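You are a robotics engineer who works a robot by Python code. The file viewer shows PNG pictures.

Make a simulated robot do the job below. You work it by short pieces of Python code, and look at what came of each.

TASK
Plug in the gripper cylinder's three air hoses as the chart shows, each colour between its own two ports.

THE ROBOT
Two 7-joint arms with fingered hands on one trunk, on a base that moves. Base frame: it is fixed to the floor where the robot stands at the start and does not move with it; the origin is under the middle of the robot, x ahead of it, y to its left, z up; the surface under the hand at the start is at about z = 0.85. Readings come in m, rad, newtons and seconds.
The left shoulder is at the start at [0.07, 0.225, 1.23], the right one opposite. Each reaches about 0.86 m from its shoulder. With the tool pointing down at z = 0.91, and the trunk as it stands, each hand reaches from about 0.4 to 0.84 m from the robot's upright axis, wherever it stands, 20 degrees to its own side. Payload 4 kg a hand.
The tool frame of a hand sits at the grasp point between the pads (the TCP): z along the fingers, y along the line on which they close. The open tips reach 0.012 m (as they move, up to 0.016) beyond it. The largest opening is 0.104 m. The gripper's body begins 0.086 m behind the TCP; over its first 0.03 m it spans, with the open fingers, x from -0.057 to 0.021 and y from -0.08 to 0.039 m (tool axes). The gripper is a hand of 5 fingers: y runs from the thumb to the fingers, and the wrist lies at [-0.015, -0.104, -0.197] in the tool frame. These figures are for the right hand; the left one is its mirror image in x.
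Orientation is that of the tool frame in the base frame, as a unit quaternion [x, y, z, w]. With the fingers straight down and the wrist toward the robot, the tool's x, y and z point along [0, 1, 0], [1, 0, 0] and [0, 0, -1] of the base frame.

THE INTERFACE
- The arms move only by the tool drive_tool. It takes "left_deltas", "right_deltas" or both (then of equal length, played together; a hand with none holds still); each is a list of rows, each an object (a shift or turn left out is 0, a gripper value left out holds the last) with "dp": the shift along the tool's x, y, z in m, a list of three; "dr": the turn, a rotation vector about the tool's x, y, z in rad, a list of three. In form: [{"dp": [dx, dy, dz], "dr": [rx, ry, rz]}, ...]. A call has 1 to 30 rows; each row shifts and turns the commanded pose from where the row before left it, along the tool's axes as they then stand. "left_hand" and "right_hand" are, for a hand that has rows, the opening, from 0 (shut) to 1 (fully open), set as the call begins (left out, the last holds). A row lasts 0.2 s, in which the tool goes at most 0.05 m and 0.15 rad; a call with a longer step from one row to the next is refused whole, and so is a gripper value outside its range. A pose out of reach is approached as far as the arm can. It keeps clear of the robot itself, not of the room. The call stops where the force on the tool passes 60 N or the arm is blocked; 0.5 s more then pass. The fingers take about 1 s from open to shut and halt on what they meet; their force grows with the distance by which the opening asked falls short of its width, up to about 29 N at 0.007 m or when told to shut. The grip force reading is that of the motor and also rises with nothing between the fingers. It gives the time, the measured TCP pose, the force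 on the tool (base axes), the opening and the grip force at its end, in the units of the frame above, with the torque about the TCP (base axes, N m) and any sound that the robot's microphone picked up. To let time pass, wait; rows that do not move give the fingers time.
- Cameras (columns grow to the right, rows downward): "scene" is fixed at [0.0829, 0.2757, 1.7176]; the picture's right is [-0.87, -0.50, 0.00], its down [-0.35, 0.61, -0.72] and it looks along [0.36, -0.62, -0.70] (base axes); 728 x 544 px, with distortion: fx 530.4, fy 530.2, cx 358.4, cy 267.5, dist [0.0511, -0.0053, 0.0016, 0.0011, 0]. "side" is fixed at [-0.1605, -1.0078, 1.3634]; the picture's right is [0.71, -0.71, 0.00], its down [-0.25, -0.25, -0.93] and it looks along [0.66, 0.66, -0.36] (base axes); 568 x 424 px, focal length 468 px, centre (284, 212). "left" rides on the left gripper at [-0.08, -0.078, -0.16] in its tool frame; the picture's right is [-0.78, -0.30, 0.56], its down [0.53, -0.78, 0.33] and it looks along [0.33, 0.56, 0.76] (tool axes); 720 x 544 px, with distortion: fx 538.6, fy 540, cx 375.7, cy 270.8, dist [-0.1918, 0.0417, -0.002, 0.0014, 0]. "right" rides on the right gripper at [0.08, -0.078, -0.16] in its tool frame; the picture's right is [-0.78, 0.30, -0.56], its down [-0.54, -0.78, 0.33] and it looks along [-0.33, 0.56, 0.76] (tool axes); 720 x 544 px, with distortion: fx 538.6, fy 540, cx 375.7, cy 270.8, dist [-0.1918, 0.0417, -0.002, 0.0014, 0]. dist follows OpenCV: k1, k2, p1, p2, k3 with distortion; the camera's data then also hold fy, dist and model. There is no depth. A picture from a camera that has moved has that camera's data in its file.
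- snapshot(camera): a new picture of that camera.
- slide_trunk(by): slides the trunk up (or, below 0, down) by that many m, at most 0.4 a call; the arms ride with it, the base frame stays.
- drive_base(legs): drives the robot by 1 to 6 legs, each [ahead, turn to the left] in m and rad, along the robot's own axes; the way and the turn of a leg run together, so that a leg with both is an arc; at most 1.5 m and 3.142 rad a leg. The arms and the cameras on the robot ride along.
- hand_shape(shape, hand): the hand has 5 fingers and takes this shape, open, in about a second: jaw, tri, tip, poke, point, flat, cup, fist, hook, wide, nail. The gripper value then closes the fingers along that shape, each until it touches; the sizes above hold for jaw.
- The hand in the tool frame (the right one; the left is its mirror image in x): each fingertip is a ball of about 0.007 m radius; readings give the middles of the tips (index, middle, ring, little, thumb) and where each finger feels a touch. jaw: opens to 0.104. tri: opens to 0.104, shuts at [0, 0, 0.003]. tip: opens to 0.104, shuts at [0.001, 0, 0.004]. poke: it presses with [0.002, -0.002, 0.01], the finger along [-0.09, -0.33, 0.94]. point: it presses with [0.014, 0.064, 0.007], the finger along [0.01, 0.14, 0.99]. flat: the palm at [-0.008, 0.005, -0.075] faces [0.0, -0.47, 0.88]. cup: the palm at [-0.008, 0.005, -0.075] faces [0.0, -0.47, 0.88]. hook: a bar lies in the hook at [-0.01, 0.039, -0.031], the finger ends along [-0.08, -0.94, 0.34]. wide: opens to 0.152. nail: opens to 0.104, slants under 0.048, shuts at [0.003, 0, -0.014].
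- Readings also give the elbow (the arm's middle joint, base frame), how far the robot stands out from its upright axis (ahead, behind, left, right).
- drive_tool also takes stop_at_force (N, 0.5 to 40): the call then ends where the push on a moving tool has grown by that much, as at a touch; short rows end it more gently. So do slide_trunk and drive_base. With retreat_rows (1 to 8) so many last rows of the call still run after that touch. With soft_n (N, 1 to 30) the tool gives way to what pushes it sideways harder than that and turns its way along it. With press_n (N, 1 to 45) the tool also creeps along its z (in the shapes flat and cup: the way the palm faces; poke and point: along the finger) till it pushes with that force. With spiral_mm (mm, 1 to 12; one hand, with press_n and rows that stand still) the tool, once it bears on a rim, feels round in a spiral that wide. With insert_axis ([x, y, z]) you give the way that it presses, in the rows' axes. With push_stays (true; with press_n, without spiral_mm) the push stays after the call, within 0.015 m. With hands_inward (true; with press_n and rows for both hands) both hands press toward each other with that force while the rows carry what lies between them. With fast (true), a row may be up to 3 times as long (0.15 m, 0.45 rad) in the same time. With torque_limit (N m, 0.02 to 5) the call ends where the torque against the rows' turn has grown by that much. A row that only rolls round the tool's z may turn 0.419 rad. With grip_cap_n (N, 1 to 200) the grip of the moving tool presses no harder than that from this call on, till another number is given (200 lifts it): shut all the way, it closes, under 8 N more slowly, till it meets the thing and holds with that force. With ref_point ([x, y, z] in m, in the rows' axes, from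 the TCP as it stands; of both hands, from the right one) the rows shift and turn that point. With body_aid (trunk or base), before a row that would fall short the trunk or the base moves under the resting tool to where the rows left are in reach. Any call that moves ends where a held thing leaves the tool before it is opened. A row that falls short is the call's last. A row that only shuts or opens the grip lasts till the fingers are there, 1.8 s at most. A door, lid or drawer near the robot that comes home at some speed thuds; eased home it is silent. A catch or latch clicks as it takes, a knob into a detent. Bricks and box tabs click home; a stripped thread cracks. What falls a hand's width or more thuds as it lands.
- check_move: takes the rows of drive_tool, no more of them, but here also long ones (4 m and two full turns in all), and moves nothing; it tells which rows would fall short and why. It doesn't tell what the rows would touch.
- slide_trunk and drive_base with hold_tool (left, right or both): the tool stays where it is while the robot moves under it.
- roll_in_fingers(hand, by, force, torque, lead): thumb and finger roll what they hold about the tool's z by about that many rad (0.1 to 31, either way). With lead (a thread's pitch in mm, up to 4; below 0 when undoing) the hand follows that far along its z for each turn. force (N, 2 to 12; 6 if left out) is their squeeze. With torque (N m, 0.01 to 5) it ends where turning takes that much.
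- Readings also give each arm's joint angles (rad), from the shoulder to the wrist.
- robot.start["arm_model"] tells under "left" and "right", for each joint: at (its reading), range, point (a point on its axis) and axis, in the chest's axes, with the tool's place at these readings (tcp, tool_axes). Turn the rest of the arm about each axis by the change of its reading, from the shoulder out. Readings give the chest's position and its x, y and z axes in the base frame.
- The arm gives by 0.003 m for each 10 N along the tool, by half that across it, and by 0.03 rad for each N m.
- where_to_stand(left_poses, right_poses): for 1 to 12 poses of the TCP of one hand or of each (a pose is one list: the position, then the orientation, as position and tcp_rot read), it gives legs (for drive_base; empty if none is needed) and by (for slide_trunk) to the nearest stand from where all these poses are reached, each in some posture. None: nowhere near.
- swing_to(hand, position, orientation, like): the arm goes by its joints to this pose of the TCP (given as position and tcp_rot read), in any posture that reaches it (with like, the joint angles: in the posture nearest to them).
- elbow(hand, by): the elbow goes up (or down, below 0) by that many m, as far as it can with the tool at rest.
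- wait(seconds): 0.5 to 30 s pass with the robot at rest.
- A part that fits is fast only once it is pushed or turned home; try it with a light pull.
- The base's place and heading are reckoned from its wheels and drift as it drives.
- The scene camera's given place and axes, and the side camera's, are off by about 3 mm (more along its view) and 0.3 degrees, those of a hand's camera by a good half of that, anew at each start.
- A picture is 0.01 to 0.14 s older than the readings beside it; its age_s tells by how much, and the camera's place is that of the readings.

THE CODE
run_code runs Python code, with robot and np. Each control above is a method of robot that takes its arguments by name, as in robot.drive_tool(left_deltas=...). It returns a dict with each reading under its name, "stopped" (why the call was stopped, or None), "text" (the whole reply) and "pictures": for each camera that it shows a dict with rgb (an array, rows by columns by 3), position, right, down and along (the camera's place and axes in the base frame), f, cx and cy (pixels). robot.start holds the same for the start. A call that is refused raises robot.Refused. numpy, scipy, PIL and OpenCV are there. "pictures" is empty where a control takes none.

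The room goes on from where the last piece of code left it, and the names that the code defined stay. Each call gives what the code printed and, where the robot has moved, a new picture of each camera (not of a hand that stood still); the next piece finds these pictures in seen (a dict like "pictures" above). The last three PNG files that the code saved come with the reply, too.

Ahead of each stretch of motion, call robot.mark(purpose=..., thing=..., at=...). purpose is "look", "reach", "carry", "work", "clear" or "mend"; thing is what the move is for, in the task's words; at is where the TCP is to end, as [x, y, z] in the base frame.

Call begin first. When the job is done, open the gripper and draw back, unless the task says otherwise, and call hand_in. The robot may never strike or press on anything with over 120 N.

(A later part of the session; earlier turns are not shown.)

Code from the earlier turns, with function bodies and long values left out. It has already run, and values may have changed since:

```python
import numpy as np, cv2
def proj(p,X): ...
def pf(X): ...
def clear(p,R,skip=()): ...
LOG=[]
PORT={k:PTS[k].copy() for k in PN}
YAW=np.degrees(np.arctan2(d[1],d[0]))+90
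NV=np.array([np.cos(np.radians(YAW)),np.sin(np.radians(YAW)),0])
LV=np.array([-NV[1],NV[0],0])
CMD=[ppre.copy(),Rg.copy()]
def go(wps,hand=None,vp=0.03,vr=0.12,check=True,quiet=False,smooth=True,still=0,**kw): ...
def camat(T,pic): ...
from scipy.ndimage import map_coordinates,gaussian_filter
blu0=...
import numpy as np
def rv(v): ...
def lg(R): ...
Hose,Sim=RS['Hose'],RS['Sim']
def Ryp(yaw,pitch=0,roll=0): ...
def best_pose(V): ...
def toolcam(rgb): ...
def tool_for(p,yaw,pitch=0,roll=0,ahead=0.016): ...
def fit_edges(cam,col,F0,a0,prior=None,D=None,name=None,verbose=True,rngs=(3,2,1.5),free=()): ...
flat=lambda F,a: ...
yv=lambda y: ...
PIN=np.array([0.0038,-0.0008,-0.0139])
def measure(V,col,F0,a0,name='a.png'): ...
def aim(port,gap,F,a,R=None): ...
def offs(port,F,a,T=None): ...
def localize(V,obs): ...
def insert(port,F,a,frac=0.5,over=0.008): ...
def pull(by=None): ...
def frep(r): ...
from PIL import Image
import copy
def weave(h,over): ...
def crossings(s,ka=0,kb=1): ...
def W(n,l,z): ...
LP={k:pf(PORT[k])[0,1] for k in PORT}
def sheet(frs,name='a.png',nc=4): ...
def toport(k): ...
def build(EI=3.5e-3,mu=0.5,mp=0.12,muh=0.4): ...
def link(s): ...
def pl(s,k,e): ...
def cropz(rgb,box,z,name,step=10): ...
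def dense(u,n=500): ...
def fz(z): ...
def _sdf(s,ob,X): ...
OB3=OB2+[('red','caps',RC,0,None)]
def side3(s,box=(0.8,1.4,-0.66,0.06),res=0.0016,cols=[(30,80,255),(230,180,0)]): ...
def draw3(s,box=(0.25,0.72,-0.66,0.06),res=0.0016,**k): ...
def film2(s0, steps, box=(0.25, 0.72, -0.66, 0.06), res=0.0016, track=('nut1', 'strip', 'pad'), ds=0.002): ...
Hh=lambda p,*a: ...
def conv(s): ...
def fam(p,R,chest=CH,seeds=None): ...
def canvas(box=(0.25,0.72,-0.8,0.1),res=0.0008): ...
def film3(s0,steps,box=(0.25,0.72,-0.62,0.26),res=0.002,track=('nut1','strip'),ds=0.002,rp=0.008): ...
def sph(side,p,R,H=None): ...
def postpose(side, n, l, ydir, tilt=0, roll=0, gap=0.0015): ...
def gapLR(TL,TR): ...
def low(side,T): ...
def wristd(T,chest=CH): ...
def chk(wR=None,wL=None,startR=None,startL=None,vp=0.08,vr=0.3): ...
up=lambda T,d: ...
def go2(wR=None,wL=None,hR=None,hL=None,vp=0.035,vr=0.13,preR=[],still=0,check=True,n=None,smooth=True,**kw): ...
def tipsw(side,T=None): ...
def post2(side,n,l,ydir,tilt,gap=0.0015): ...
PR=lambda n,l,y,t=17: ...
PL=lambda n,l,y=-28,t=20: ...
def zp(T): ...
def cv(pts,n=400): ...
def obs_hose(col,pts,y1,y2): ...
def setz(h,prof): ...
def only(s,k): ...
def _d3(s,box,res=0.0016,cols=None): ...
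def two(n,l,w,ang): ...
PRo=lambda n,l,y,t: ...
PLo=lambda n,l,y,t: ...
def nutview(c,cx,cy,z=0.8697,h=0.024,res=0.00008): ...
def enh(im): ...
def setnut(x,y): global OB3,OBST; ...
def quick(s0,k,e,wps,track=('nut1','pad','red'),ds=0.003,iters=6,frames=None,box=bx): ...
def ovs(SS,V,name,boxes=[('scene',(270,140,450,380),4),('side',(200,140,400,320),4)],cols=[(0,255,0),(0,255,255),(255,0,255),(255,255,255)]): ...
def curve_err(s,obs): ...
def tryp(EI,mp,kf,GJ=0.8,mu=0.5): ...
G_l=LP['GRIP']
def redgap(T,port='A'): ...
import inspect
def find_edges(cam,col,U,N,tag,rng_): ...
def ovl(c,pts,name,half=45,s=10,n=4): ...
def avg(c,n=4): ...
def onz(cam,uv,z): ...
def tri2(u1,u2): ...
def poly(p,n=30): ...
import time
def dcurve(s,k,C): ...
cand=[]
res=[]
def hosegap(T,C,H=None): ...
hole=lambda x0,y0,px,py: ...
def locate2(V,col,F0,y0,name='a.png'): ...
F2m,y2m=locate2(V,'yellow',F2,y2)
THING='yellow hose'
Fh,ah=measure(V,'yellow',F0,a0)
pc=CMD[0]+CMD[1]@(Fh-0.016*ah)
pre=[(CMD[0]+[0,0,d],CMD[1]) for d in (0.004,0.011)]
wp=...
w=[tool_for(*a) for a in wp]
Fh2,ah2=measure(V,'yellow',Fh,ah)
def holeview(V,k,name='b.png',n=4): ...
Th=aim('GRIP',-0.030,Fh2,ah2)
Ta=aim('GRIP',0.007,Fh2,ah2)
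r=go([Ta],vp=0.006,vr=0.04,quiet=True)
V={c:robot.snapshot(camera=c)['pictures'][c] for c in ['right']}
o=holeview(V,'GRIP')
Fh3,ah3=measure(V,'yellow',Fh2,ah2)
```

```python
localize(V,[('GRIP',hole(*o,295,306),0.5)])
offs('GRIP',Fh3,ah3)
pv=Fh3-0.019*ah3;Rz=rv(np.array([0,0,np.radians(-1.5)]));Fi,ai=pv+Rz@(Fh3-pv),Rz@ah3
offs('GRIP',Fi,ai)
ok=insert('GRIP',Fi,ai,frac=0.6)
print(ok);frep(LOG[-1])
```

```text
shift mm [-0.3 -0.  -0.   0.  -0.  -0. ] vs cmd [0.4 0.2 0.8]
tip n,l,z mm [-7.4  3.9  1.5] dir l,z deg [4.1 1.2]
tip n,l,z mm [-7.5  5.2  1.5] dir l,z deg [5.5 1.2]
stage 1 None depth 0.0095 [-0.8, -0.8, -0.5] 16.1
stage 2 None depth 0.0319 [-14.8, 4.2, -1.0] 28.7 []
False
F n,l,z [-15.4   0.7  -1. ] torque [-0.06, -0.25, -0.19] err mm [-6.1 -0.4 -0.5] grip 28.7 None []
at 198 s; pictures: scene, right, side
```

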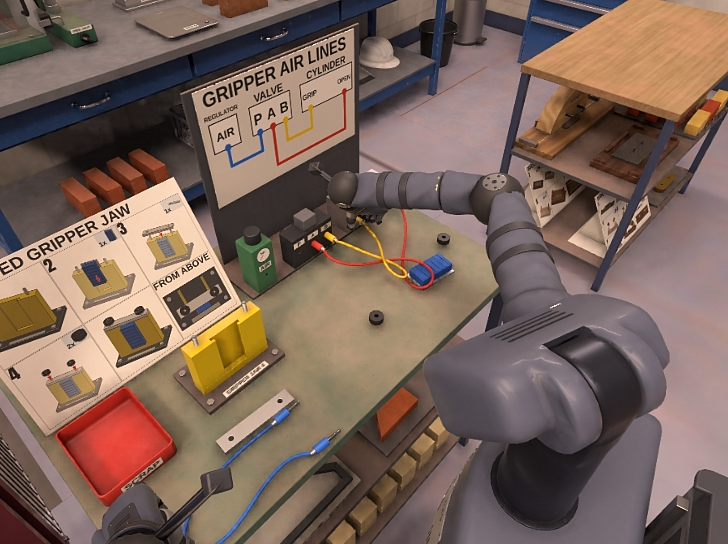

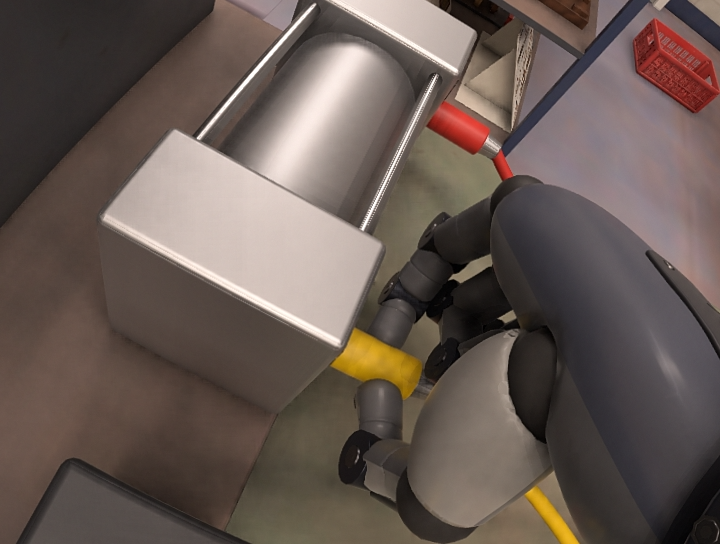

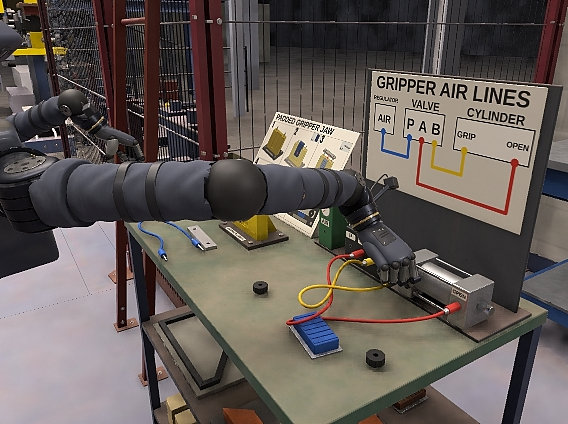

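```python
V={c:robot.snapshot(camera=c)['pictures'][c] for c in ['right']}
T=best_pose(V)
cropz(V['right']['rgb'],(290,280,470,440),6,'b.png')
print(LOG[-1]['text'][:1500])
try:
    Fj,aj=fit_edges(toolcam(V['right']['rgb']),'yellow',Fi-0.003*ai,ai,lambda F,a:np.r_[((PIN-[.003,0,0]-F)-a*((PIN-[.003,0,0]-F)@a))/0.001,(a-ai)/0.05],name='a.png',rngs=(8,6,4,3,2))[:2]
    offs('GRIP',Fj,aj,T);print(Fj,aj,'front',((pf(T[0]+T[1]@Fj)-pf(PORT['GRIP']))*1e3).round(1))
except Exception as e: print(e)
```

```text
t: 197.9
left_position: [0.4179, 0.171, 0.9998]
left_tcp_rot: [0.78, 0.616, -0.085, 0.066]
left_contact_force: [0.2, 0.1, 0.9]
left_torque: [0.01, 0.01, -0.02]
left_opening: 0.0463
left_gripper_force: 0.0
left_shape: tip
left_fingertips: [[0.0, 0.0306, 0.0038], [0.0083, -0.0047, -0.0462], [0.0248, -0.0077, -0.0549], [0.0357, -0.0082, -0.0609], [0.0004, -0.0305, 0.0027]]
left_joint angles: [1.257, 1.136, -0.925, 2.388, 1.312, -1.393, 1.038]
left_elbow: [0.2211, 0.5169, 1.0808]
right_position: [0.585, -0.5912, 0.8853]
right_tcp_rot: [0.989, -0.1, 0.107, 0.011]
right_contact_force: [-14.8, 4.2, -1.0]
right_torque: [-0.06, -0.25, -0.19]
right_opening: 0.0076
right_gripper_force: 28.7
right_shape: nail
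right_fingertips: [[0.0038, 0.0095, -0.014], [-0.0081, -0.0015, -0.0587], [-0.0246, -0.0044, -0.0661], [-0.0377, -0.0044, -0.0699], [-0.0015, -0.0127, -0.0148]]
right_touch: [[0.0032, 0.0054, -0.0143], -, -, -, [-0.0013, -0.0089, -0.0147]]
right_joint angles: [1.768, 1.042, -2.042, 1.23, -2.054, 1.421, -1.016]
right_elbow: [0.2454, -0.5018, 1.1461]
right joints allow a turn about the tool's z of: [0.873, -1.396]
trunk travel left (down, up): [-0.613, 0.327]
robot x, y, heading: [0.0029, 0.0002, 0.001]
stands out: [0.598, 0.27, 0.591, 0.644]
chest position: [-0.0023, 0.0013, 1.1171]
chest axes: [[1.0, 0.0002, 0.0021], [-0.0002, 1.0, -0.0008], [-0.0021, 0.0008, 1.0]]
   res {np.str_('bs'): (0.81, 4), np.str_('fr'): (-0.01, 13), np.str_('ps'): (0.43, 6), np.str_('rr'): (0.14, 10)} cost 36.7 {}
origin 224 256
tip n,l,z mm [26.2 -2.1  2.4] dir l,z deg [0.7 6.1]
[ 0.017   0.001  -0.0102] [0.994  0.017  0.1082] front [[-3.6 -2.5 -0.8]]
at 198 s; pictures: b.png, a.png
```

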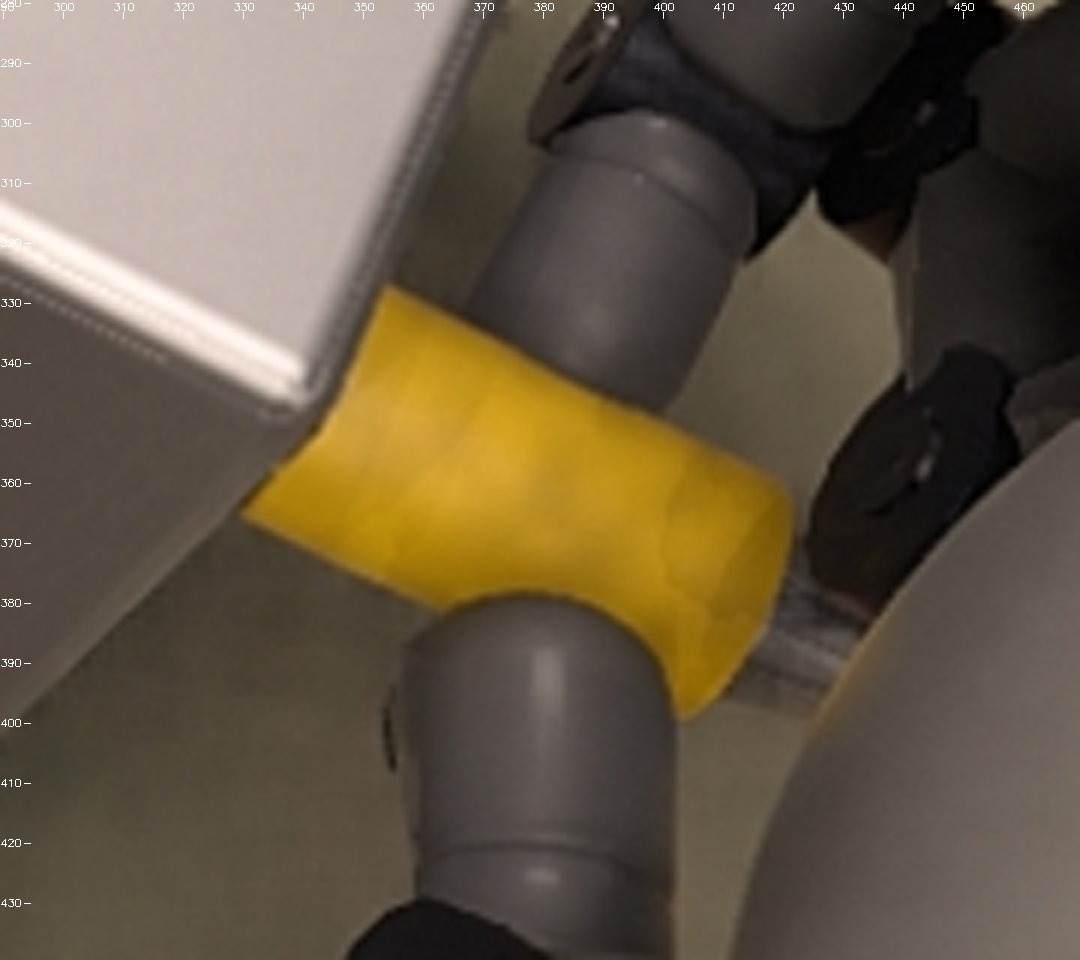

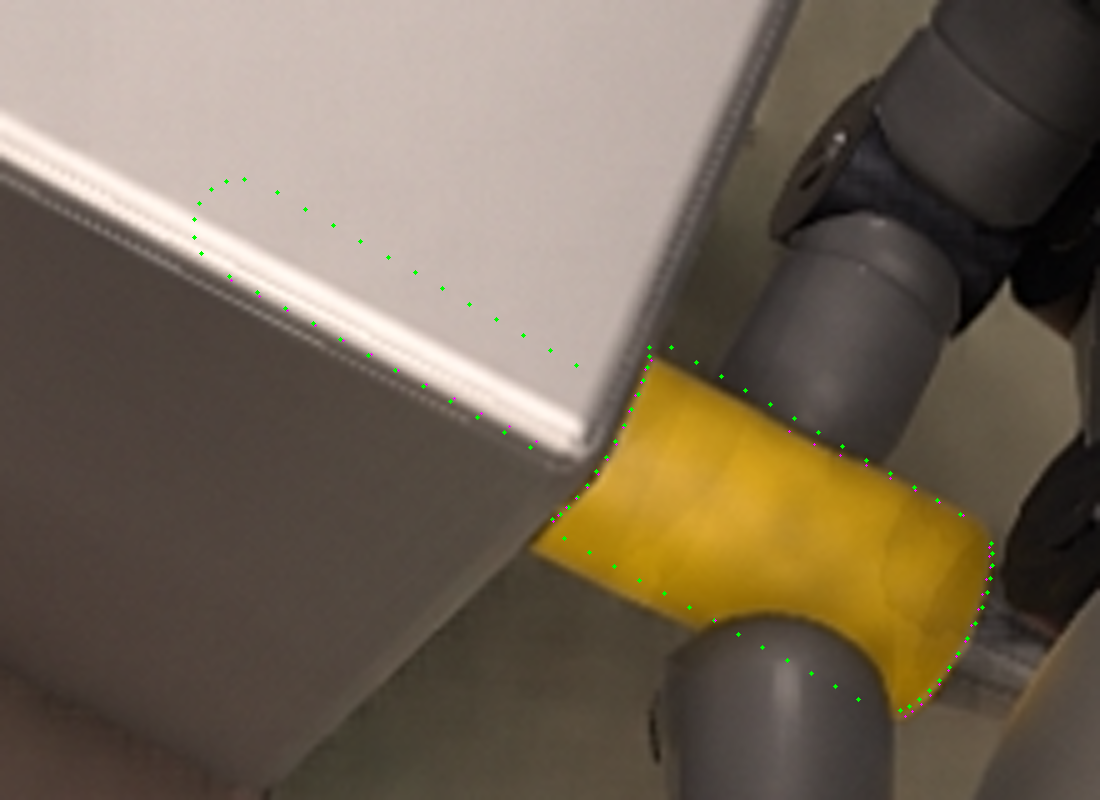

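```python
robot.mark(purpose='work',thing=THING,at=[float(x) for x in CMD[0]+0.004*NV])
r=go([(CMD[0]+0.004*NV,CMD[1])],vp=0.002,smooth=False,quiet=True,still=1);frep(r)
```

```text
F n,l,z [-17.    1.9  -1.1] torque [-0.1, -0.28, -0.13] err mm [-6.9 -1.8 -0.5] grip 28.7 None ['heard: snap']
at 199 s; pictures: scene, side
```

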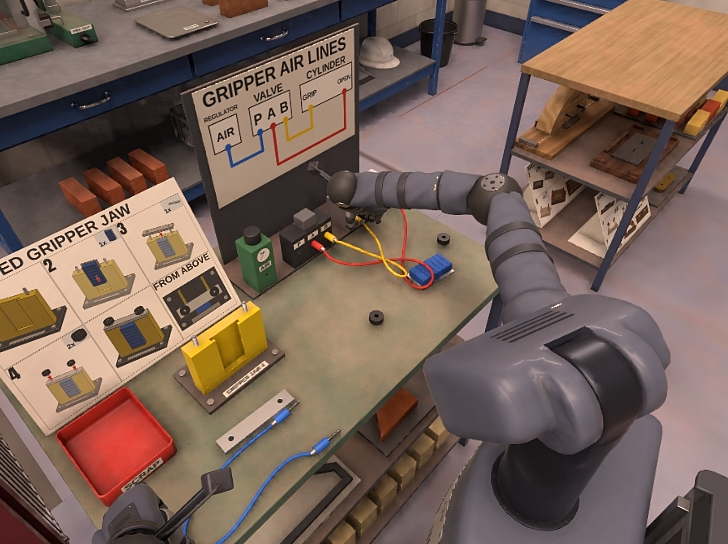

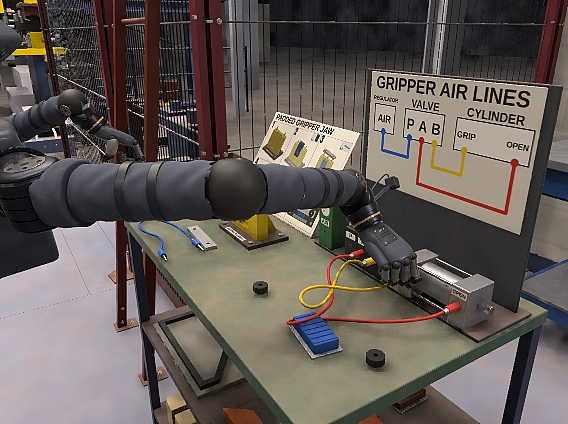

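```python
r=pull();frep(r)
```

```text
pull N 2.3 hand ahead of cmd mm 0.6 None
F n,l,z [ 2.3 -0.7  0.1] torque [0.01, 0.03, -0.05] err mm [ 0.6 -0.5  0.5] grip 29.1 None []
at 200 s; pictures: scene, side
```

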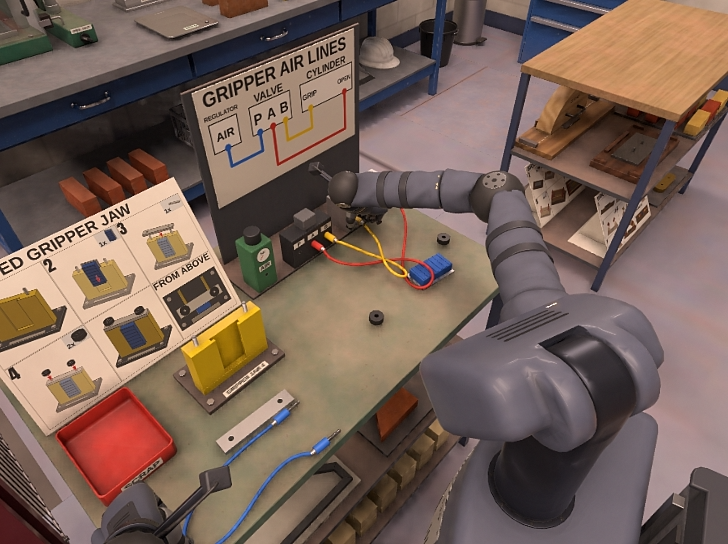

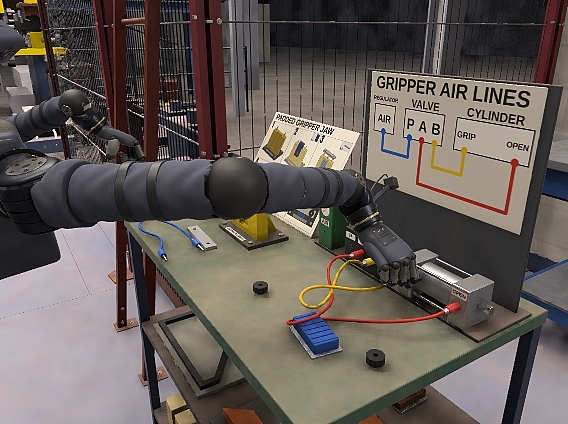

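```python
r=pull(0.0013);frep(r)
VS={c:avg(c) for c in ('scene','side')}
VL=robot.snapshot(camera='left')['pictures']['left'];Image.fromarray(VL['rgb']).save('c.png')
cropz(VS['scene']['rgb'],(150,370,370,544),7,'a.png');cropz(VS['side']['rgb'],(115,195,245,285),10,'b.png')
```

```text
pull N 4.7 hand ahead of cmd mm 1.5 None
F n,l,z [ 4.7 -1.5 -0.1] torque [0.01, 0.07, -0.06] err mm [ 1.5 -0.   0.3] grip 29.1 None []
at 201 s; pictures: scene, side, c.png, a.png, b.png
```

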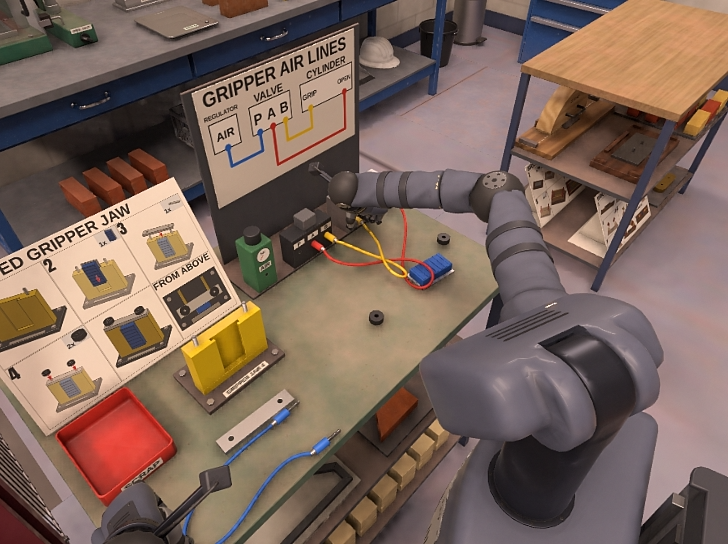

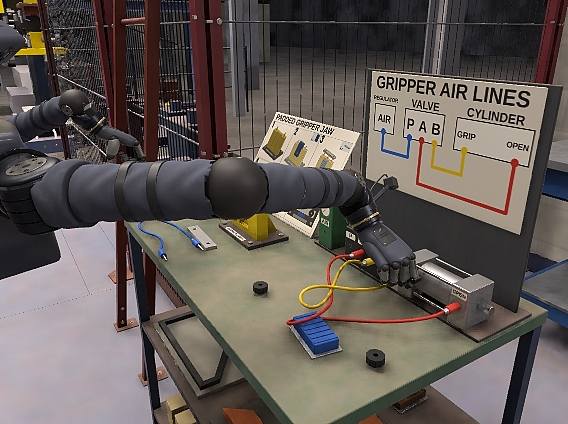

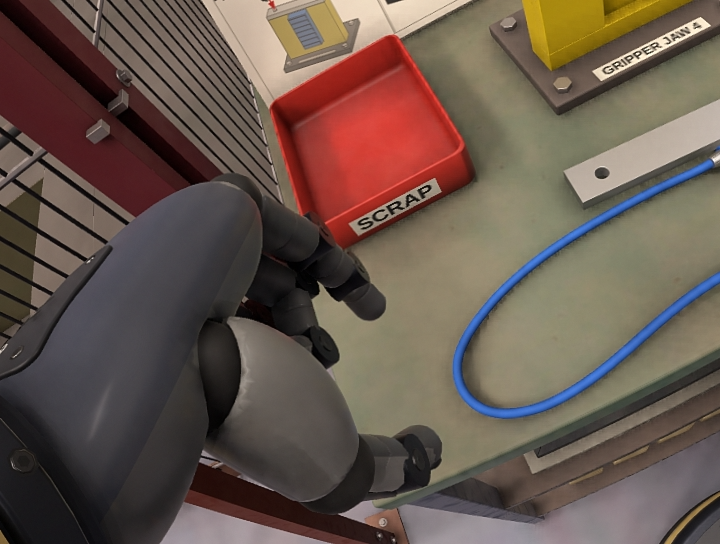

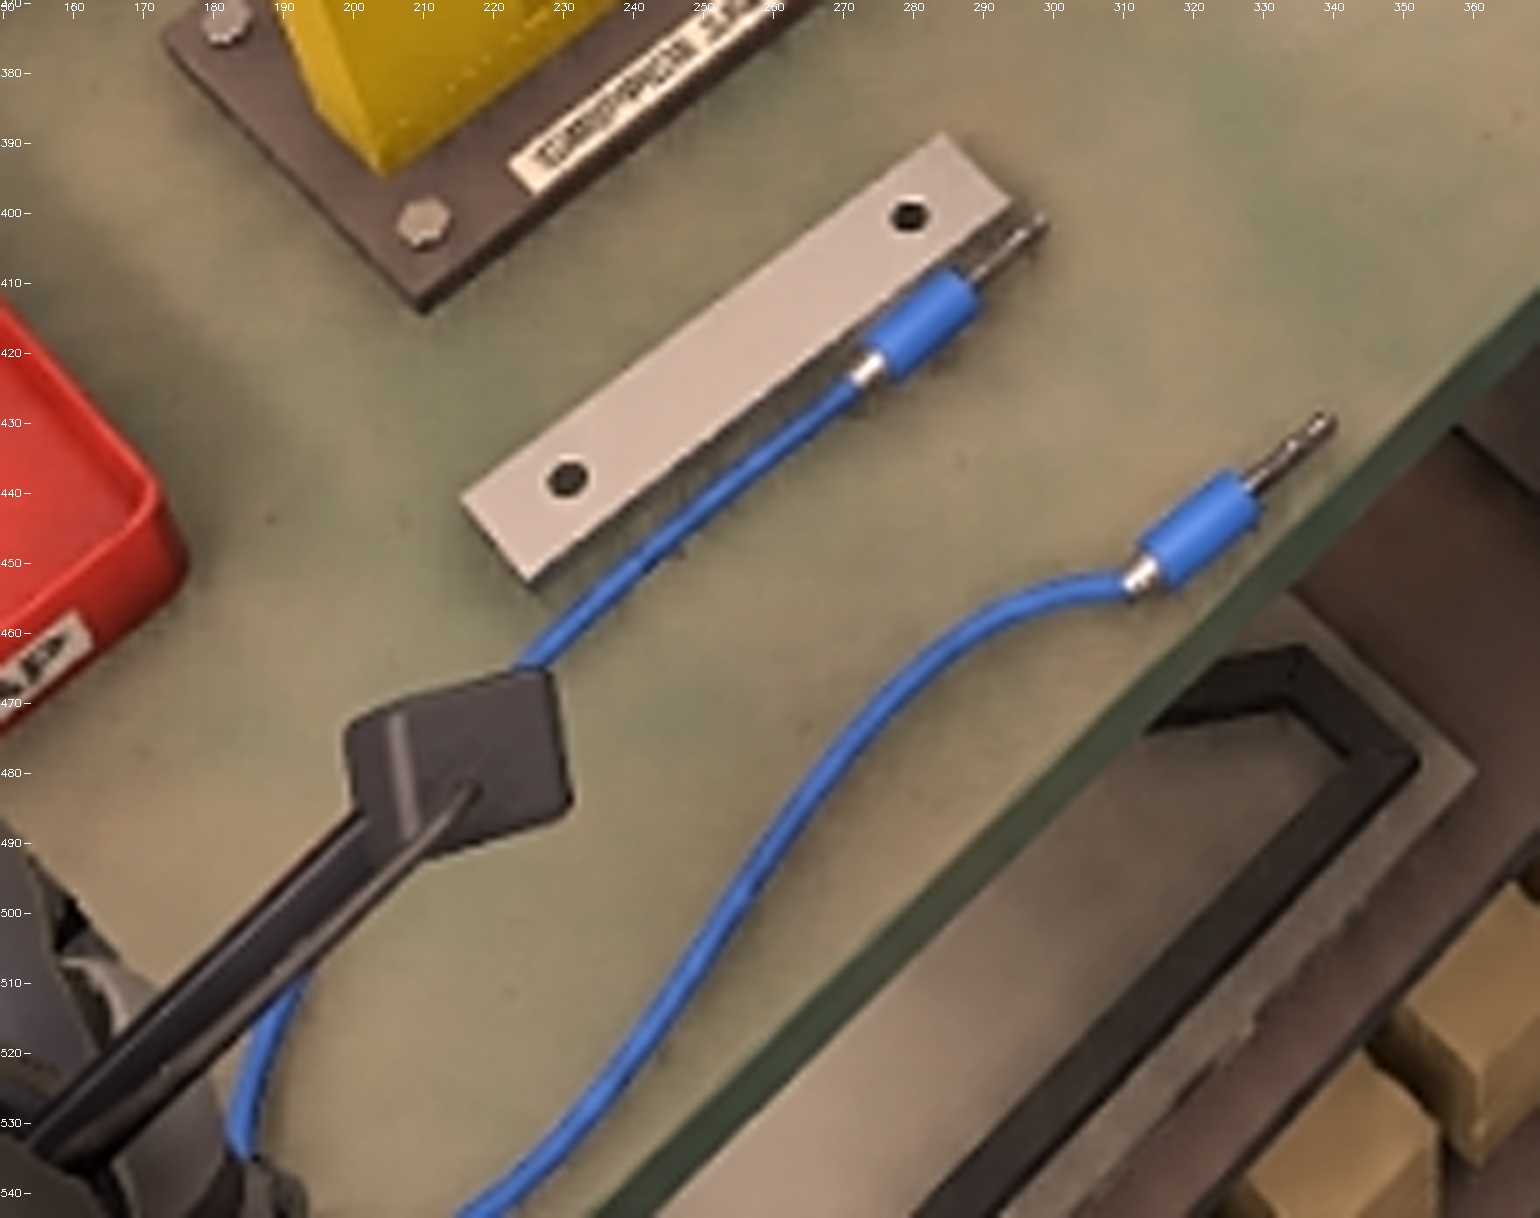

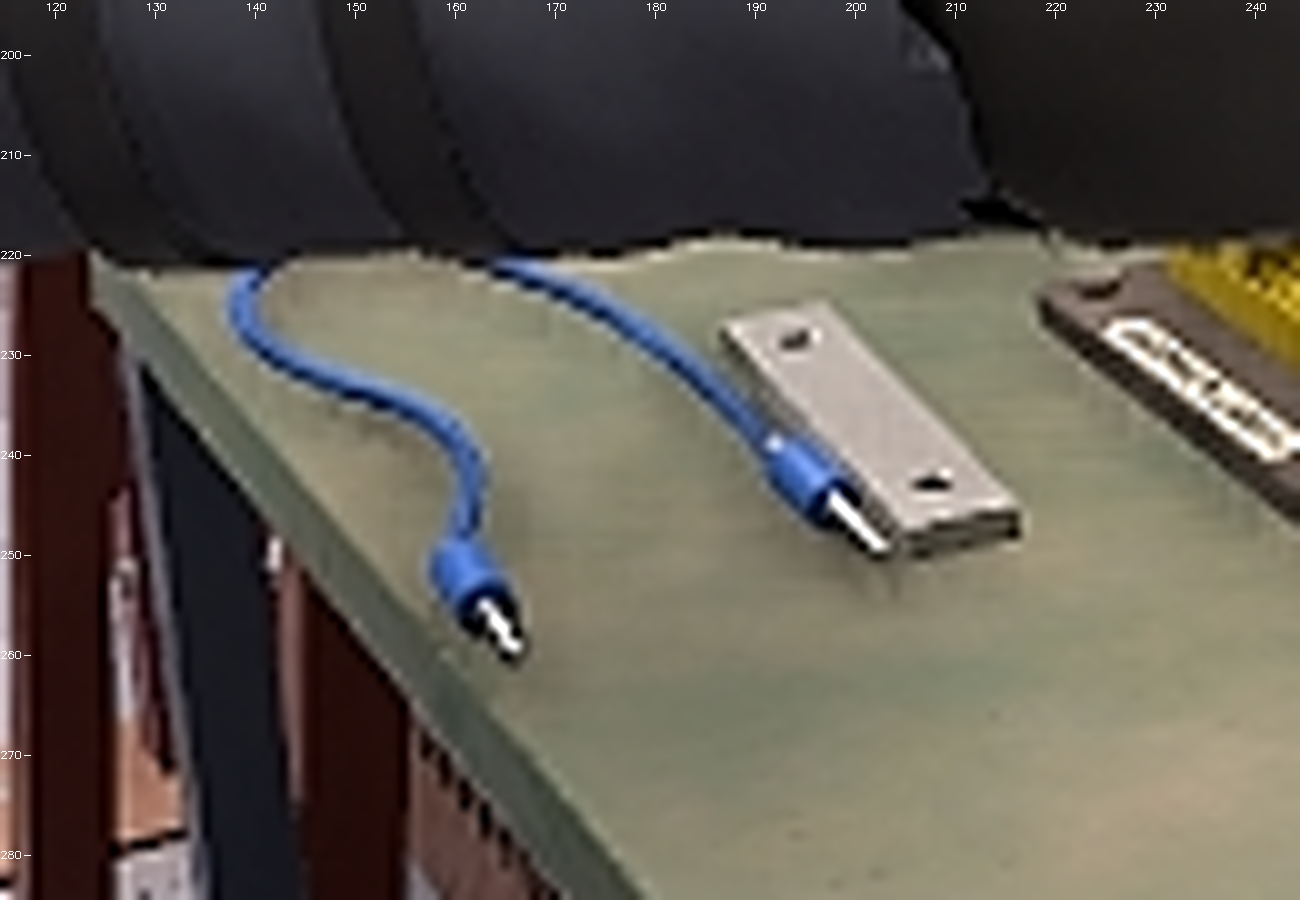

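```python
S=lambda x,y:np.array([x/7+150-.5+.07,y/7+370-.5+.07])
f=lambda x,y,z=0.8535:onz(VS['scene'],S(x,y),z)
b1f,b1r,b1t=f(963,288,.8577),f(880,358,.8577),f(1042,222,.8577)
b2f,b2r,b2t=f(1243,492,.8577),f(1155,563,.8577),f(1330,420,.8577)
yw=lambda a,b:np.degrees(np.arctan2(*(b-a)[1::-1]))
print(b1f,yw(b1r,b1t),pf(b1f),b2f,yw(b2r,b2t),pf(b2f))
g=lambda u,v,z=0.8535:onz(VL,(u,v),z)
L1=[f(850,385,.857),f(780,440),f(650,545),f(535,652)]
Lm=[g(700,169),g(640,197),g(580,231),g(530,266),g(490,304),g(465,340),g(458,372),g(467,399),g(490,412),g(520,412),g(560,398),g(610,364),g(660,322),g(710,283)]
L2=[f(480,1215),f(560,1150),f(640,1050),f(730,910),f(820,775),f(910,675),f(1000,610),f(1070,588),f(1125,585,.857)]
print(pf(np.array(L1)).round(3));print(pf(np.array(Lm)).round(3));print(pf(np.array(L2)).round(3))
print(pf(np.array([f(943,133,.856),f(1012,202,.856),f(528,570,.856),f(460,500,.856)])).round(3))
print([(o[0],o[1],np.round(pf(o[2])[0],3) if o[1]!='poly' and np.ndim(o[2])==1 else '',np.round(o[3],2) if np.ndim(o[3])==0 else '',np.round(o[4],3) if len(o)>4 else '') for o in OB3 if o[0]!='red'])
print([o for o in OB3 if o[0]=='red'][:2],len(OB3))
```

```text
[ 0.4505 -0.0991  0.8577] -104.4410727567548 [[-0.2621  0.1757  0.8577]] [ 0.3574 -0.0874  0.8577] -108.14657199159669 [[-0.3554  0.1657  0.8577]]
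[[-0.261  0.213  0.857]
 [-0.258  0.234  0.854]
 [-0.257  0.273  0.854]
 [-0.258  0.309  0.854]]
[[-0.26   0.223  0.854]
 [-0.257  0.268  0.854]
 [-0.259  0.314  0.854]
 [-0.265  0.353  0.854]
 [-0.276  0.388  0.854]
 [-0.291  0.412  0.854]
 [-0.308  0.424  0.854]
 [-0.327  0.426  0.854]
 [-0.34   0.416  0.854]
 [-0.348  0.4    0.854]
 [-0.35   0.376  0.854]
 [-0.346  0.341  0.854]
 [-0.337  0.303  0.854]
 [-0.33   0.265  0.854]]
[[-0.351  0.391  0.854]
 [-0.353  0.372  0.854]
 [-0.349  0.347  0.854]
 [-0.34   0.315  0.854]
 [-0.331  0.281  0.854]
 [-0.329  0.251  0.854]
 [-0.332  0.226  0.854]
 [-0.341  0.21   0.854]
 [-0.351  0.202  0.857]]
[[-0.222  0.148  0.856]
 [-0.252  0.15   0.856]
 [-0.241  0.298  0.856]
 [-0.214  0.298  0.856]]
[('jaw', 'box', array([-0.093,  0.184,  0.494]), np.float64(-0.23), array([0.034, 0.076, 0.494])), ('plate', 'box', array([ 0.063, -0.201,  0.828]), np.float64(-0.23), array([0.067, 0.246, 0.027])), ('jawbase', 'box', array([-0.101,  0.185,  0.828]), np.float64(-0.23), array([0.061, 0.09 , 0.028])), ('pad', 'box', array([-0.228, -0.287,  0.85 ]), np.float64(1.19), array([0.045, 0.023, 0.027])), ('nut1', 'cyl', array([-0.235, -0.096,  0.86 ]), np.int64(0), array([0.016, 0.   , 0.01 ])), ('nut2', 'cyl', array([-0.188, -0.393,  0.86 ]), np.int64(0), array([0.016, 0.   , 0.01 ])), ('strip', 'box', array([-0.236,  0.224,  0.85 ]), np.float64(1.38), array([0.073, 0.015, 0.006]))]
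[('red', 'caps', array([[ 0.6334, -0.4667,  0.9   ],
       [ 0.6023, -0.4582,  0.9011],
       [ 0.5702, -0.4415,  0.901 ],
       [ 0.5418, -0.4423,  0.8925],
       [ 0.5172, -0.4535,  0.8885],
       [ 0.4949, -0.4695,  0.8868],
       [ 0.4742, -0.4882,  0.8868],
       [ 0.4566, -0.5136,  0.8859],
       [ 0.4407, -0.545 ,  0.871 ],
       [ 0.4131, -0.5519,  0.8738],
       [ 0.3809, -0.5416,  0.8817],
       [ 0.3561, -0.5236,  0.8773],
       [ 0.3533, -0.4995,  0.8643],
       [ 0.3783, -0.4922,  0.8555],
       [ 0.4076, -0.5064,  0.8538],
       [ 0.4307, -0.5329,  0.8568],
       [ 0.4475, -0.5647,  0.8619],
       [ 0.4609, -0.598 ,  0.8684],
       [ 0.4737, -0.6311,  0.8766],
       [ 0.4909, -0.6636,  0.8848],
       [ 0.5144, -0.6924,  0.8929],
       [ 0.5332, -0.7063,  0.8989]]), 0, None)] 8
at 201 s; pictures: none, as the robot has not moved
```

```python
print('edge',pf(np.array([f(1290,515,.85),f(1100,680,.85),f(800,985,.85),f(1500,318,.85)])).round(4))
ptsn=[(-0.261,0.213,.857),(-0.258,0.234,.854),(-0.257,0.273,.854),(-0.258,0.309,.854),(-0.265,0.353,.854),(-0.277,0.388,.854),(-0.292,0.413,.854),(-0.309,0.425,.854),(-0.329,0.426,.854),(-0.343,0.415,.854),(-0.351,0.395,.854),(-0.352,0.372,.854),(-0.348,0.345,.854),(-0.340,0.315,.854),(-0.331,0.281,.854),(-0.329,0.251,.854),(-0.332,0.226,.854),(-0.341,0.212,.855),(-0.351,0.203,.857)]
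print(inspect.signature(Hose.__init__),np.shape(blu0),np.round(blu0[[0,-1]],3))
pts=np.array([W(*p) for p in ptsn])
OB3=[(o[0],o[1],np.array([*W(-0.233,0.2235,0)[:2],0.85]),o[3],o[4]) if o[0]=='strip' else o for o in OB3]
def mkblue(EI=3.5e-3,k=0.85,mu=0.5,mp=0.2):
    h=obs_hose('blue',pts,-104.4,-108);h.rest=np.array([rv(lg(R)*k) for R in h.rest]) if np.ndim(h.rest)==3 and np.ndim(lg(h.rest))!=2 else rv(lg(h.rest)*k)
    s=Sim([h],EI,mu,mp,obst=OB3);s.settle(10);return s
sb=mkblue();print([ (pf(pl(sb,0,e)[0])[0].round(3),round(pl(sb,0,e)[1])) for e in (0,1)],sb.h[0].len.round(3))
bxB=(0.28,0.72,-0.52,0.24)
Image.fromarray(draw3(sb,bxB,res=0.001)).save('a.png')
```

```text
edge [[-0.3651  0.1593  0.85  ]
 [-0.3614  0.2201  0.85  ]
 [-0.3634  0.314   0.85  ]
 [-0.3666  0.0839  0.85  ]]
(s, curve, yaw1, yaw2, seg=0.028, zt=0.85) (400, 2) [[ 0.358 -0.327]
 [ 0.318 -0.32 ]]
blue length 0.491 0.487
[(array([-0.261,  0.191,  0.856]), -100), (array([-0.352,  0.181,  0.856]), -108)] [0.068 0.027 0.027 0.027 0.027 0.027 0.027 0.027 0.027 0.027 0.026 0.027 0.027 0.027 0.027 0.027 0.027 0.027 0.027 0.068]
at 201 s; pictures: a.png
```

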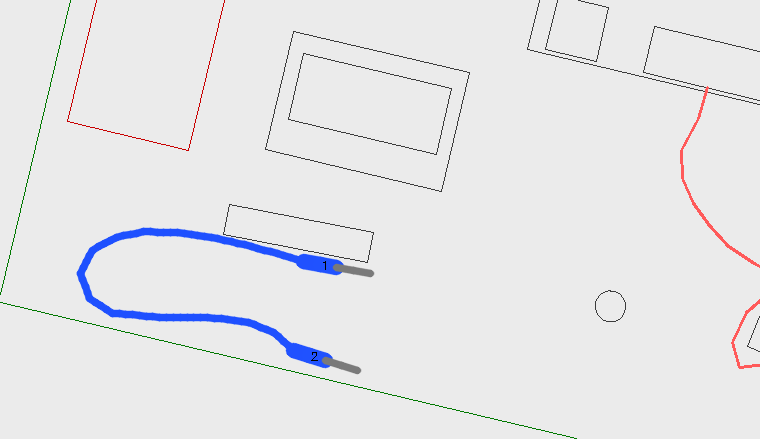

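```python
im=VS['scene']['rgb'].astype(float).mean(2)
for l in (0.08,0.13,0.16,0.19,0.22,0.3):
    ns=np.arange(-0.385,-0.362,0.0002);U=proj(VS['scene'],np.array([W(n,l,0.85) for n in ns]));v=map_coordinates(im,[U[:,1],U[:,0]],order=1);g_=np.gradient(gaussian_filter(v,3));print(l,round(ns[g_.argmax()],4),v[::12].round())
p2=b2f-0.016*yv(-108)
def tryb(s0,wps,e=1):
    fr=[];s=quick(s0,0,e,wps,track=('nut1','strip','jawbase','red'),frames=fr,box=bxB,ds=0.004);return s,fr
P_l,AIR_l=LP['P'],LP['AIR']
opts={
'direct':[(p2+[0,0,0.03],-108),(W(-0.31,0.08,0.90),-85),(W(-0.22,0.0,0.91),-60),(W(-0.13,-0.07,0.92),-35,0,-10),(W(-0.075,P_l,0.905),YAW,0,-20),(W(-0.016,P_l,0.9),YAW,0,-20)],
'wide':[(p2+[0,0,0.03],-108),(W(-0.34,0.04,0.91),-100),(W(-0.28,-0.08,0.93),-70),(W(-0.15,-0.12,0.95),-30,0,-10),(W(-0.075,P_l,0.905),YAW,0,-20),(W(-0.016,P_l,0.9),YAW,0,-20)],
}
out={k:tryb(sb,w) for k,w in opts.items()}
sheet([o[1] for o in out.values()],'a.png',3)
```

```text
0.08 -0.3678 [ 34.  36.  36.  52.  59.  58.  56.  82. 122. 127.]
0.13 -0.3678 [ 49.  51.  52.  62.  64.  62.  60.  81. 124. 130.]
0.16 -0.3678 [ 53.  53.  53.  58.  60.  60.  58.  78. 108.  93.]
0.19 -0.3684 [ 24.  54.  63.  66.  67.  66.  64.  90. 105.  99.]
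0.22 -0.3676 [ 62.  63.  37.  48.  66.  64.  61.  80. 121. 123.]
0.3 -0.3676 [126. 127. 130. 102.  64.  67.  65.  82. 124. 128.]
   227,5,90,323 | 134,F0.2,76,258 | 71,F0.3,33,137 | 46,F0.2,F0.1,46 | F0.0,2,2,21 | F0.1,6,12,20  free plug [-0.198  0.15   0.856] 61
   227,5,90,323 | 126,F0.2,56,239 | 55,F0.1,F0.2,124 | 44,22,F0.2,51 | F0.0,27,7,18 | F0.0,22,13,20  free plug [-0.201  0.113  0.856] 59
at 201 s; pictures: a.png
```

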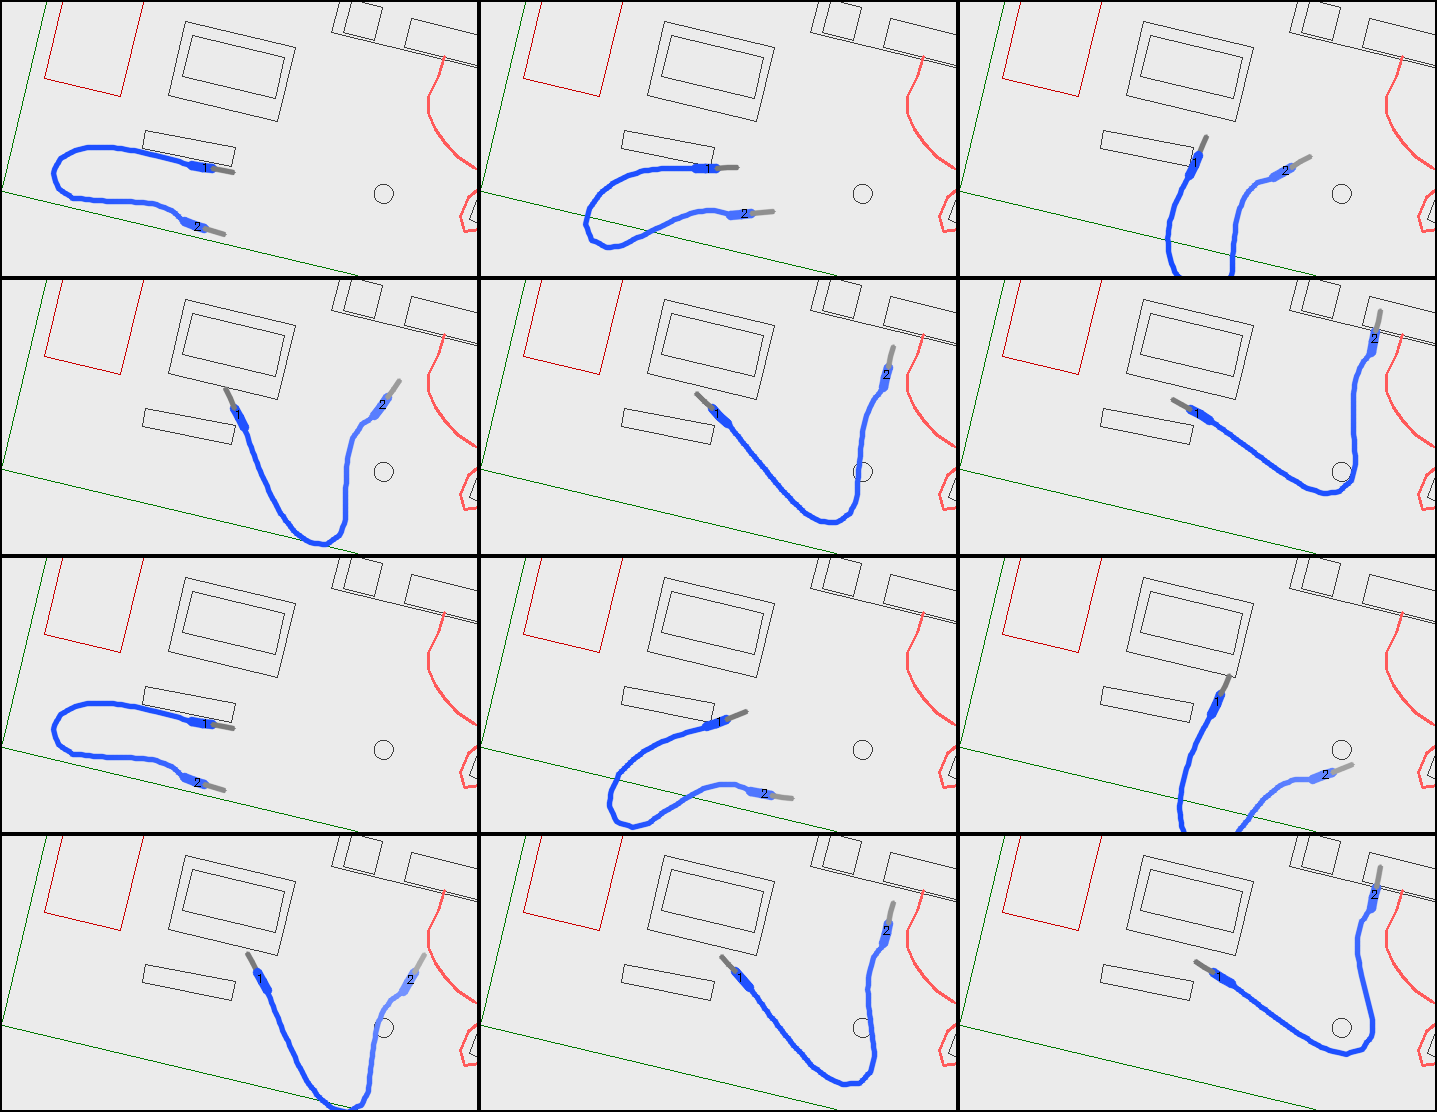

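```python
import os;print(os.cpu_count())
t=time.time()
s1=out['wide'][0];q,yq=pl(s1,0,0)
w2=[(q+[0,0,0.05],yq),(W(-0.15,0.06,0.97),35),(W(-0.10,0.02,0.98),10),(W(-0.075,0,0.94),YAW),(W(-0.075,0,0.902),YAW),(W(-0.016,0,0.9),YAW)]
s2,fr2=tryb(s1,w2,0);print(time.time()-t)
print(pf(s2.h[0].geo()[0]).round(3))
sheet([fr2],'a.png',3)
```

```text
2
   17,22,23,29 | 13,55,52,29 | 8,153,108,29 | 8,171,114,29 | 8,159,97,29 | F2.3,162,96,28  free plug [-0.017 -0.099  0.899] -13
5.54856538772583
[[ 0.027 -0.001  0.899]
 [-0.041 -0.002  0.898]
 [-0.068 -0.004  0.895]
 [-0.094 -0.011  0.889]
 [-0.119 -0.018  0.883]
 [-0.144 -0.027  0.877]
 [-0.169 -0.036  0.871]
 [-0.194 -0.045  0.865]
 [-0.219 -0.055  0.859]
 [-0.241 -0.069  0.854]
 [-0.254 -0.092  0.853]
 [-0.245 -0.117  0.857]
 [-0.22  -0.126  0.864]
 [-0.194 -0.122  0.869]
 [-0.168 -0.116  0.874]
 [-0.142 -0.108  0.879]
 [-0.117 -0.099  0.883]
 [-0.091 -0.092  0.888]
 [-0.064 -0.091  0.893]
 [-0.039 -0.099  0.899]
 [ 0.029 -0.098  0.899]]
at 201 s; pictures: a.png
```

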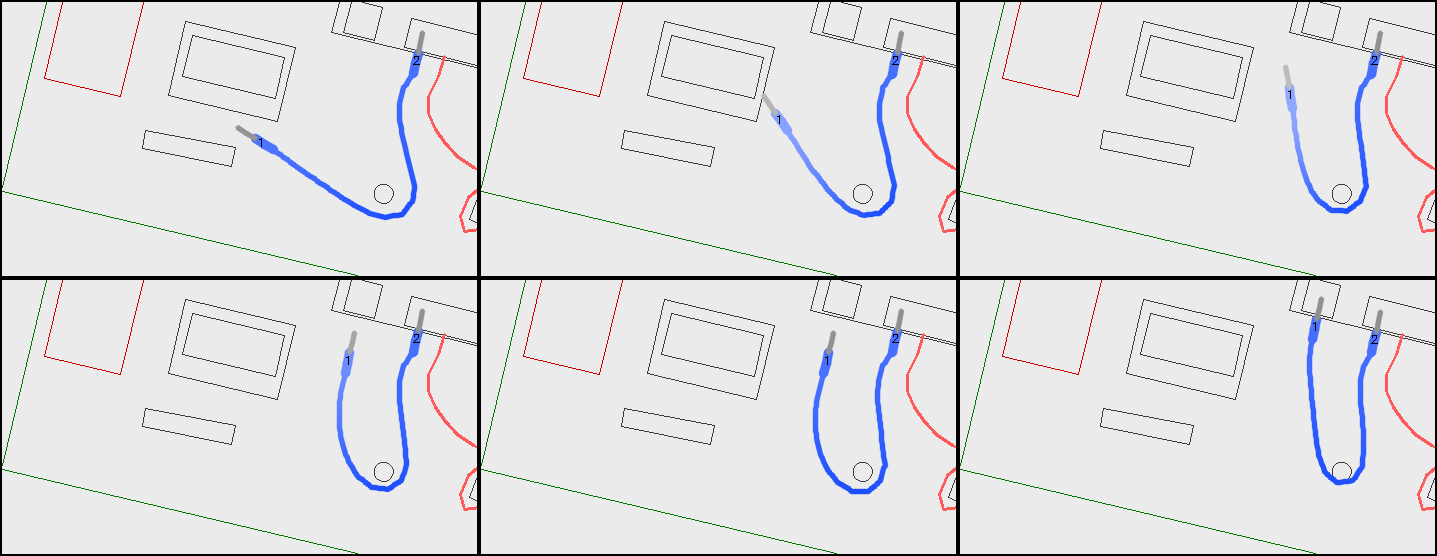

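```python
OB4=[o for o in OB3 if o[0]!='nut1']+[('yel','caps',pf and res[0].h[0].geo()[0],0,None)]
NUT0=pf(np.array([0.4166,-0.355,0.85]))[0];print(NUT0)
gn,gl=np.meshgrid(np.arange(-0.29,-0.1799,0.0025),np.arange(-0.135,-0.0249,0.0025),indexing='ij')
def nutmap(Pn):
    # Pn: hose points (n,l,z); clearance from a nut at each grid place
    Pn=Pn[(Pn[:,0]>-0.34)&(Pn[:,0]<-0.13)&(Pn[:,1]>-0.19)&(Pn[:,1]<0.03)&(Pn[:,2]<0.92)]
    if not len(Pn): return np.full(gn.shape,0.05)
    dr=np.hypot(gn[...,None]-Pn[:,0],gl[...,None]-Pn[:,1])-0.016;dz=Pn[:,2]-0.869
    return (np.where((dr<0)&(dz<0),np.maximum(dr,dz),np.hypot(np.maximum(dr,0),np.maximum(dz,0)))-0.0035).min(2)
def run(s0,e,wps,ds=0.004,iters=6,frames=None):
    s=copy.deepcopy(s0);st=dict(map=np.full(gn.shape,0.05),nmin=0,zmin=1,strip=0,jaw=0,red=0,maps=[])
    def cb(s):
        G=pf(s.h[0].geo()[0]);D=np.vstack([G,(G[1:]+G[:-1])/2,(3*G[1:]+G[:-1])/4,(G[1:]+3*G[:-1])/4])
        st['map']=np.minimum(st['map'],nutmap(D));st['nmin']=min(st['nmin'],G[:,0].min());st['zmin']=min(st['zmin'],G[:,2].min())
        for k,n in (('strip','strip'),('jaw','jawbase'),('jaw','jaw'),('red','red')): st[k]=max(st[k],np.linalg.norm(s.force[n][0][:2]))
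    for p,*a in wps:
        s.move(0,e,np.array(p,float),Ryp(*a),0,ds=ds,cb=cb,iters=iters)
        if frames is not None: frames.append(draw3(s,bxB,res=0.0016))
    q,yq=pl(s,0,1-e);st['free']=(pf(q)[0],yq);return s,st
def rep(st): return 'free %s %d nmin %.2f zmin %.3f strip %.2f jaw %.2f red %.2f'%(st['free'][0].round(3),st['free'][1],st['nmin'],st['zmin'],st['strip'],st['jaw'],st['red'])
def mapimg(M):
    g=np.clip(M/0.025,-1,1);im=np.zeros(M.shape+(3,),np.uint8);im[...,1]=np.clip(g,0,1)*255;im[...,0]=(g<0)*200
    im=cv2.resize(im[::-1,::-1],None,fx=7,fy=7,interpolation=cv2.INTER_NEAREST)
    c=lambda n,l:(int((gl.max()-l)/0.0025*7+3),int((gn.max()-n)/0.0025*7+3))
    cv2.circle(im,c(*NUT0[:2]),int(0.042/0.0025*7),(255,255,255),1);cv2.circle(im,c(*NUT0[:2]),3,(255,255,255),-1);cv2.circle(im,c(-0.2354,-0.0963),3,(0,0,255),-1);return im
def best(M,r=0.040):
    m=np.where(np.hypot(gn-NUT0[0],gl-NUT0[1])<=r,M,-1);i=np.unravel_index(m.argmax(),m.shape);return round(gn[i],4),round(gl[i],4),round(m[i],4)
def mkblue(EI=3.5e-3,k=0.85,mu=0.5,mp=0.2):
    h=obs_hose('blue',pts,-104.4,-108);h.rest=rv(lg(h.rest)*k)
    s=Sim([h],EI,mu,mp,obst=OB4);s.settle(10);return s
sb=mkblue()
endP=lambda r=-20:[(W(-0.075,P_l,0.905),YAW,0,r),(W(-0.016,P_l,0.9),YAW,0,r)]
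opts={
'a':[(p2+[0,0,0.03],-108),(W(-0.31,0.03,0.91),-108),(W(-0.23,-0.08,0.94),-90),(W(-0.13,-0.13,0.98),-45,0,-10),(W(-0.08,-0.11,0.96),-20,0,-20)]+endP(),
'b':[(p2+[0,0,0.03],-108),(W(-0.31,0.03,0.92),-108),(W(-0.24,-0.10,0.97),-95),(W(-0.14,-0.17,1.02),-55,0,-10),(W(-0.08,-0.14,1.0),-20,0,-20)]+endP(),
'c':[(p2+[0,0,0.03],-108),(W(-0.31,0.08,0.97),-108),(W(-0.24,-0.02,1.08),-85),(W(-0.14,-0.10,1.12),-45,0,-10),(W(-0.08,-0.11,1.03),-20,0,-20)]+endP(),
}
out={};FR=[]
for k,w in opts.items():
    t=time.time();fr=[];out[k]=run(sb,1,w,frames=fr);print(k,rep(out[k][1]),best(out[k][1]['map']),round(time.time()-t));FR.append(fr[1:4]+fr[-1:])
sheet(FR,'a.png',4);Image.fromarray(np.hstack([mapimg(o[1]['map']) for o in out.values()])).save('b.png')
```

```text
[-0.2363 -0.0811  0.85  ]
blue length 0.491 0.487
a free [-0.103  0.069  0.856] 19 nmin -0.40 zmin 0.853 strip 0.20 jaw 0.12 red 0.00 (np.float64(-0.2075), np.float64(-0.055), np.float64(0.0215)) 11
b free [-0.105  0.061  0.856] 24 nmin -0.41 zmin 0.852 strip 0.19 jaw 0.16 red 0.00 (np.float64(-0.2025), np.float64(-0.0625), np.float64(0.0226)) 12
c free [-0.102  0.024  0.856] 21 nmin -0.38 zmin 0.848 strip 0.19 jaw 0.00 red 0.00 (np.float64(-0.2), np.float64(-0.0975), np.float64(0.0135)) 11
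at 201 s; pictures: a.png, b.png
```

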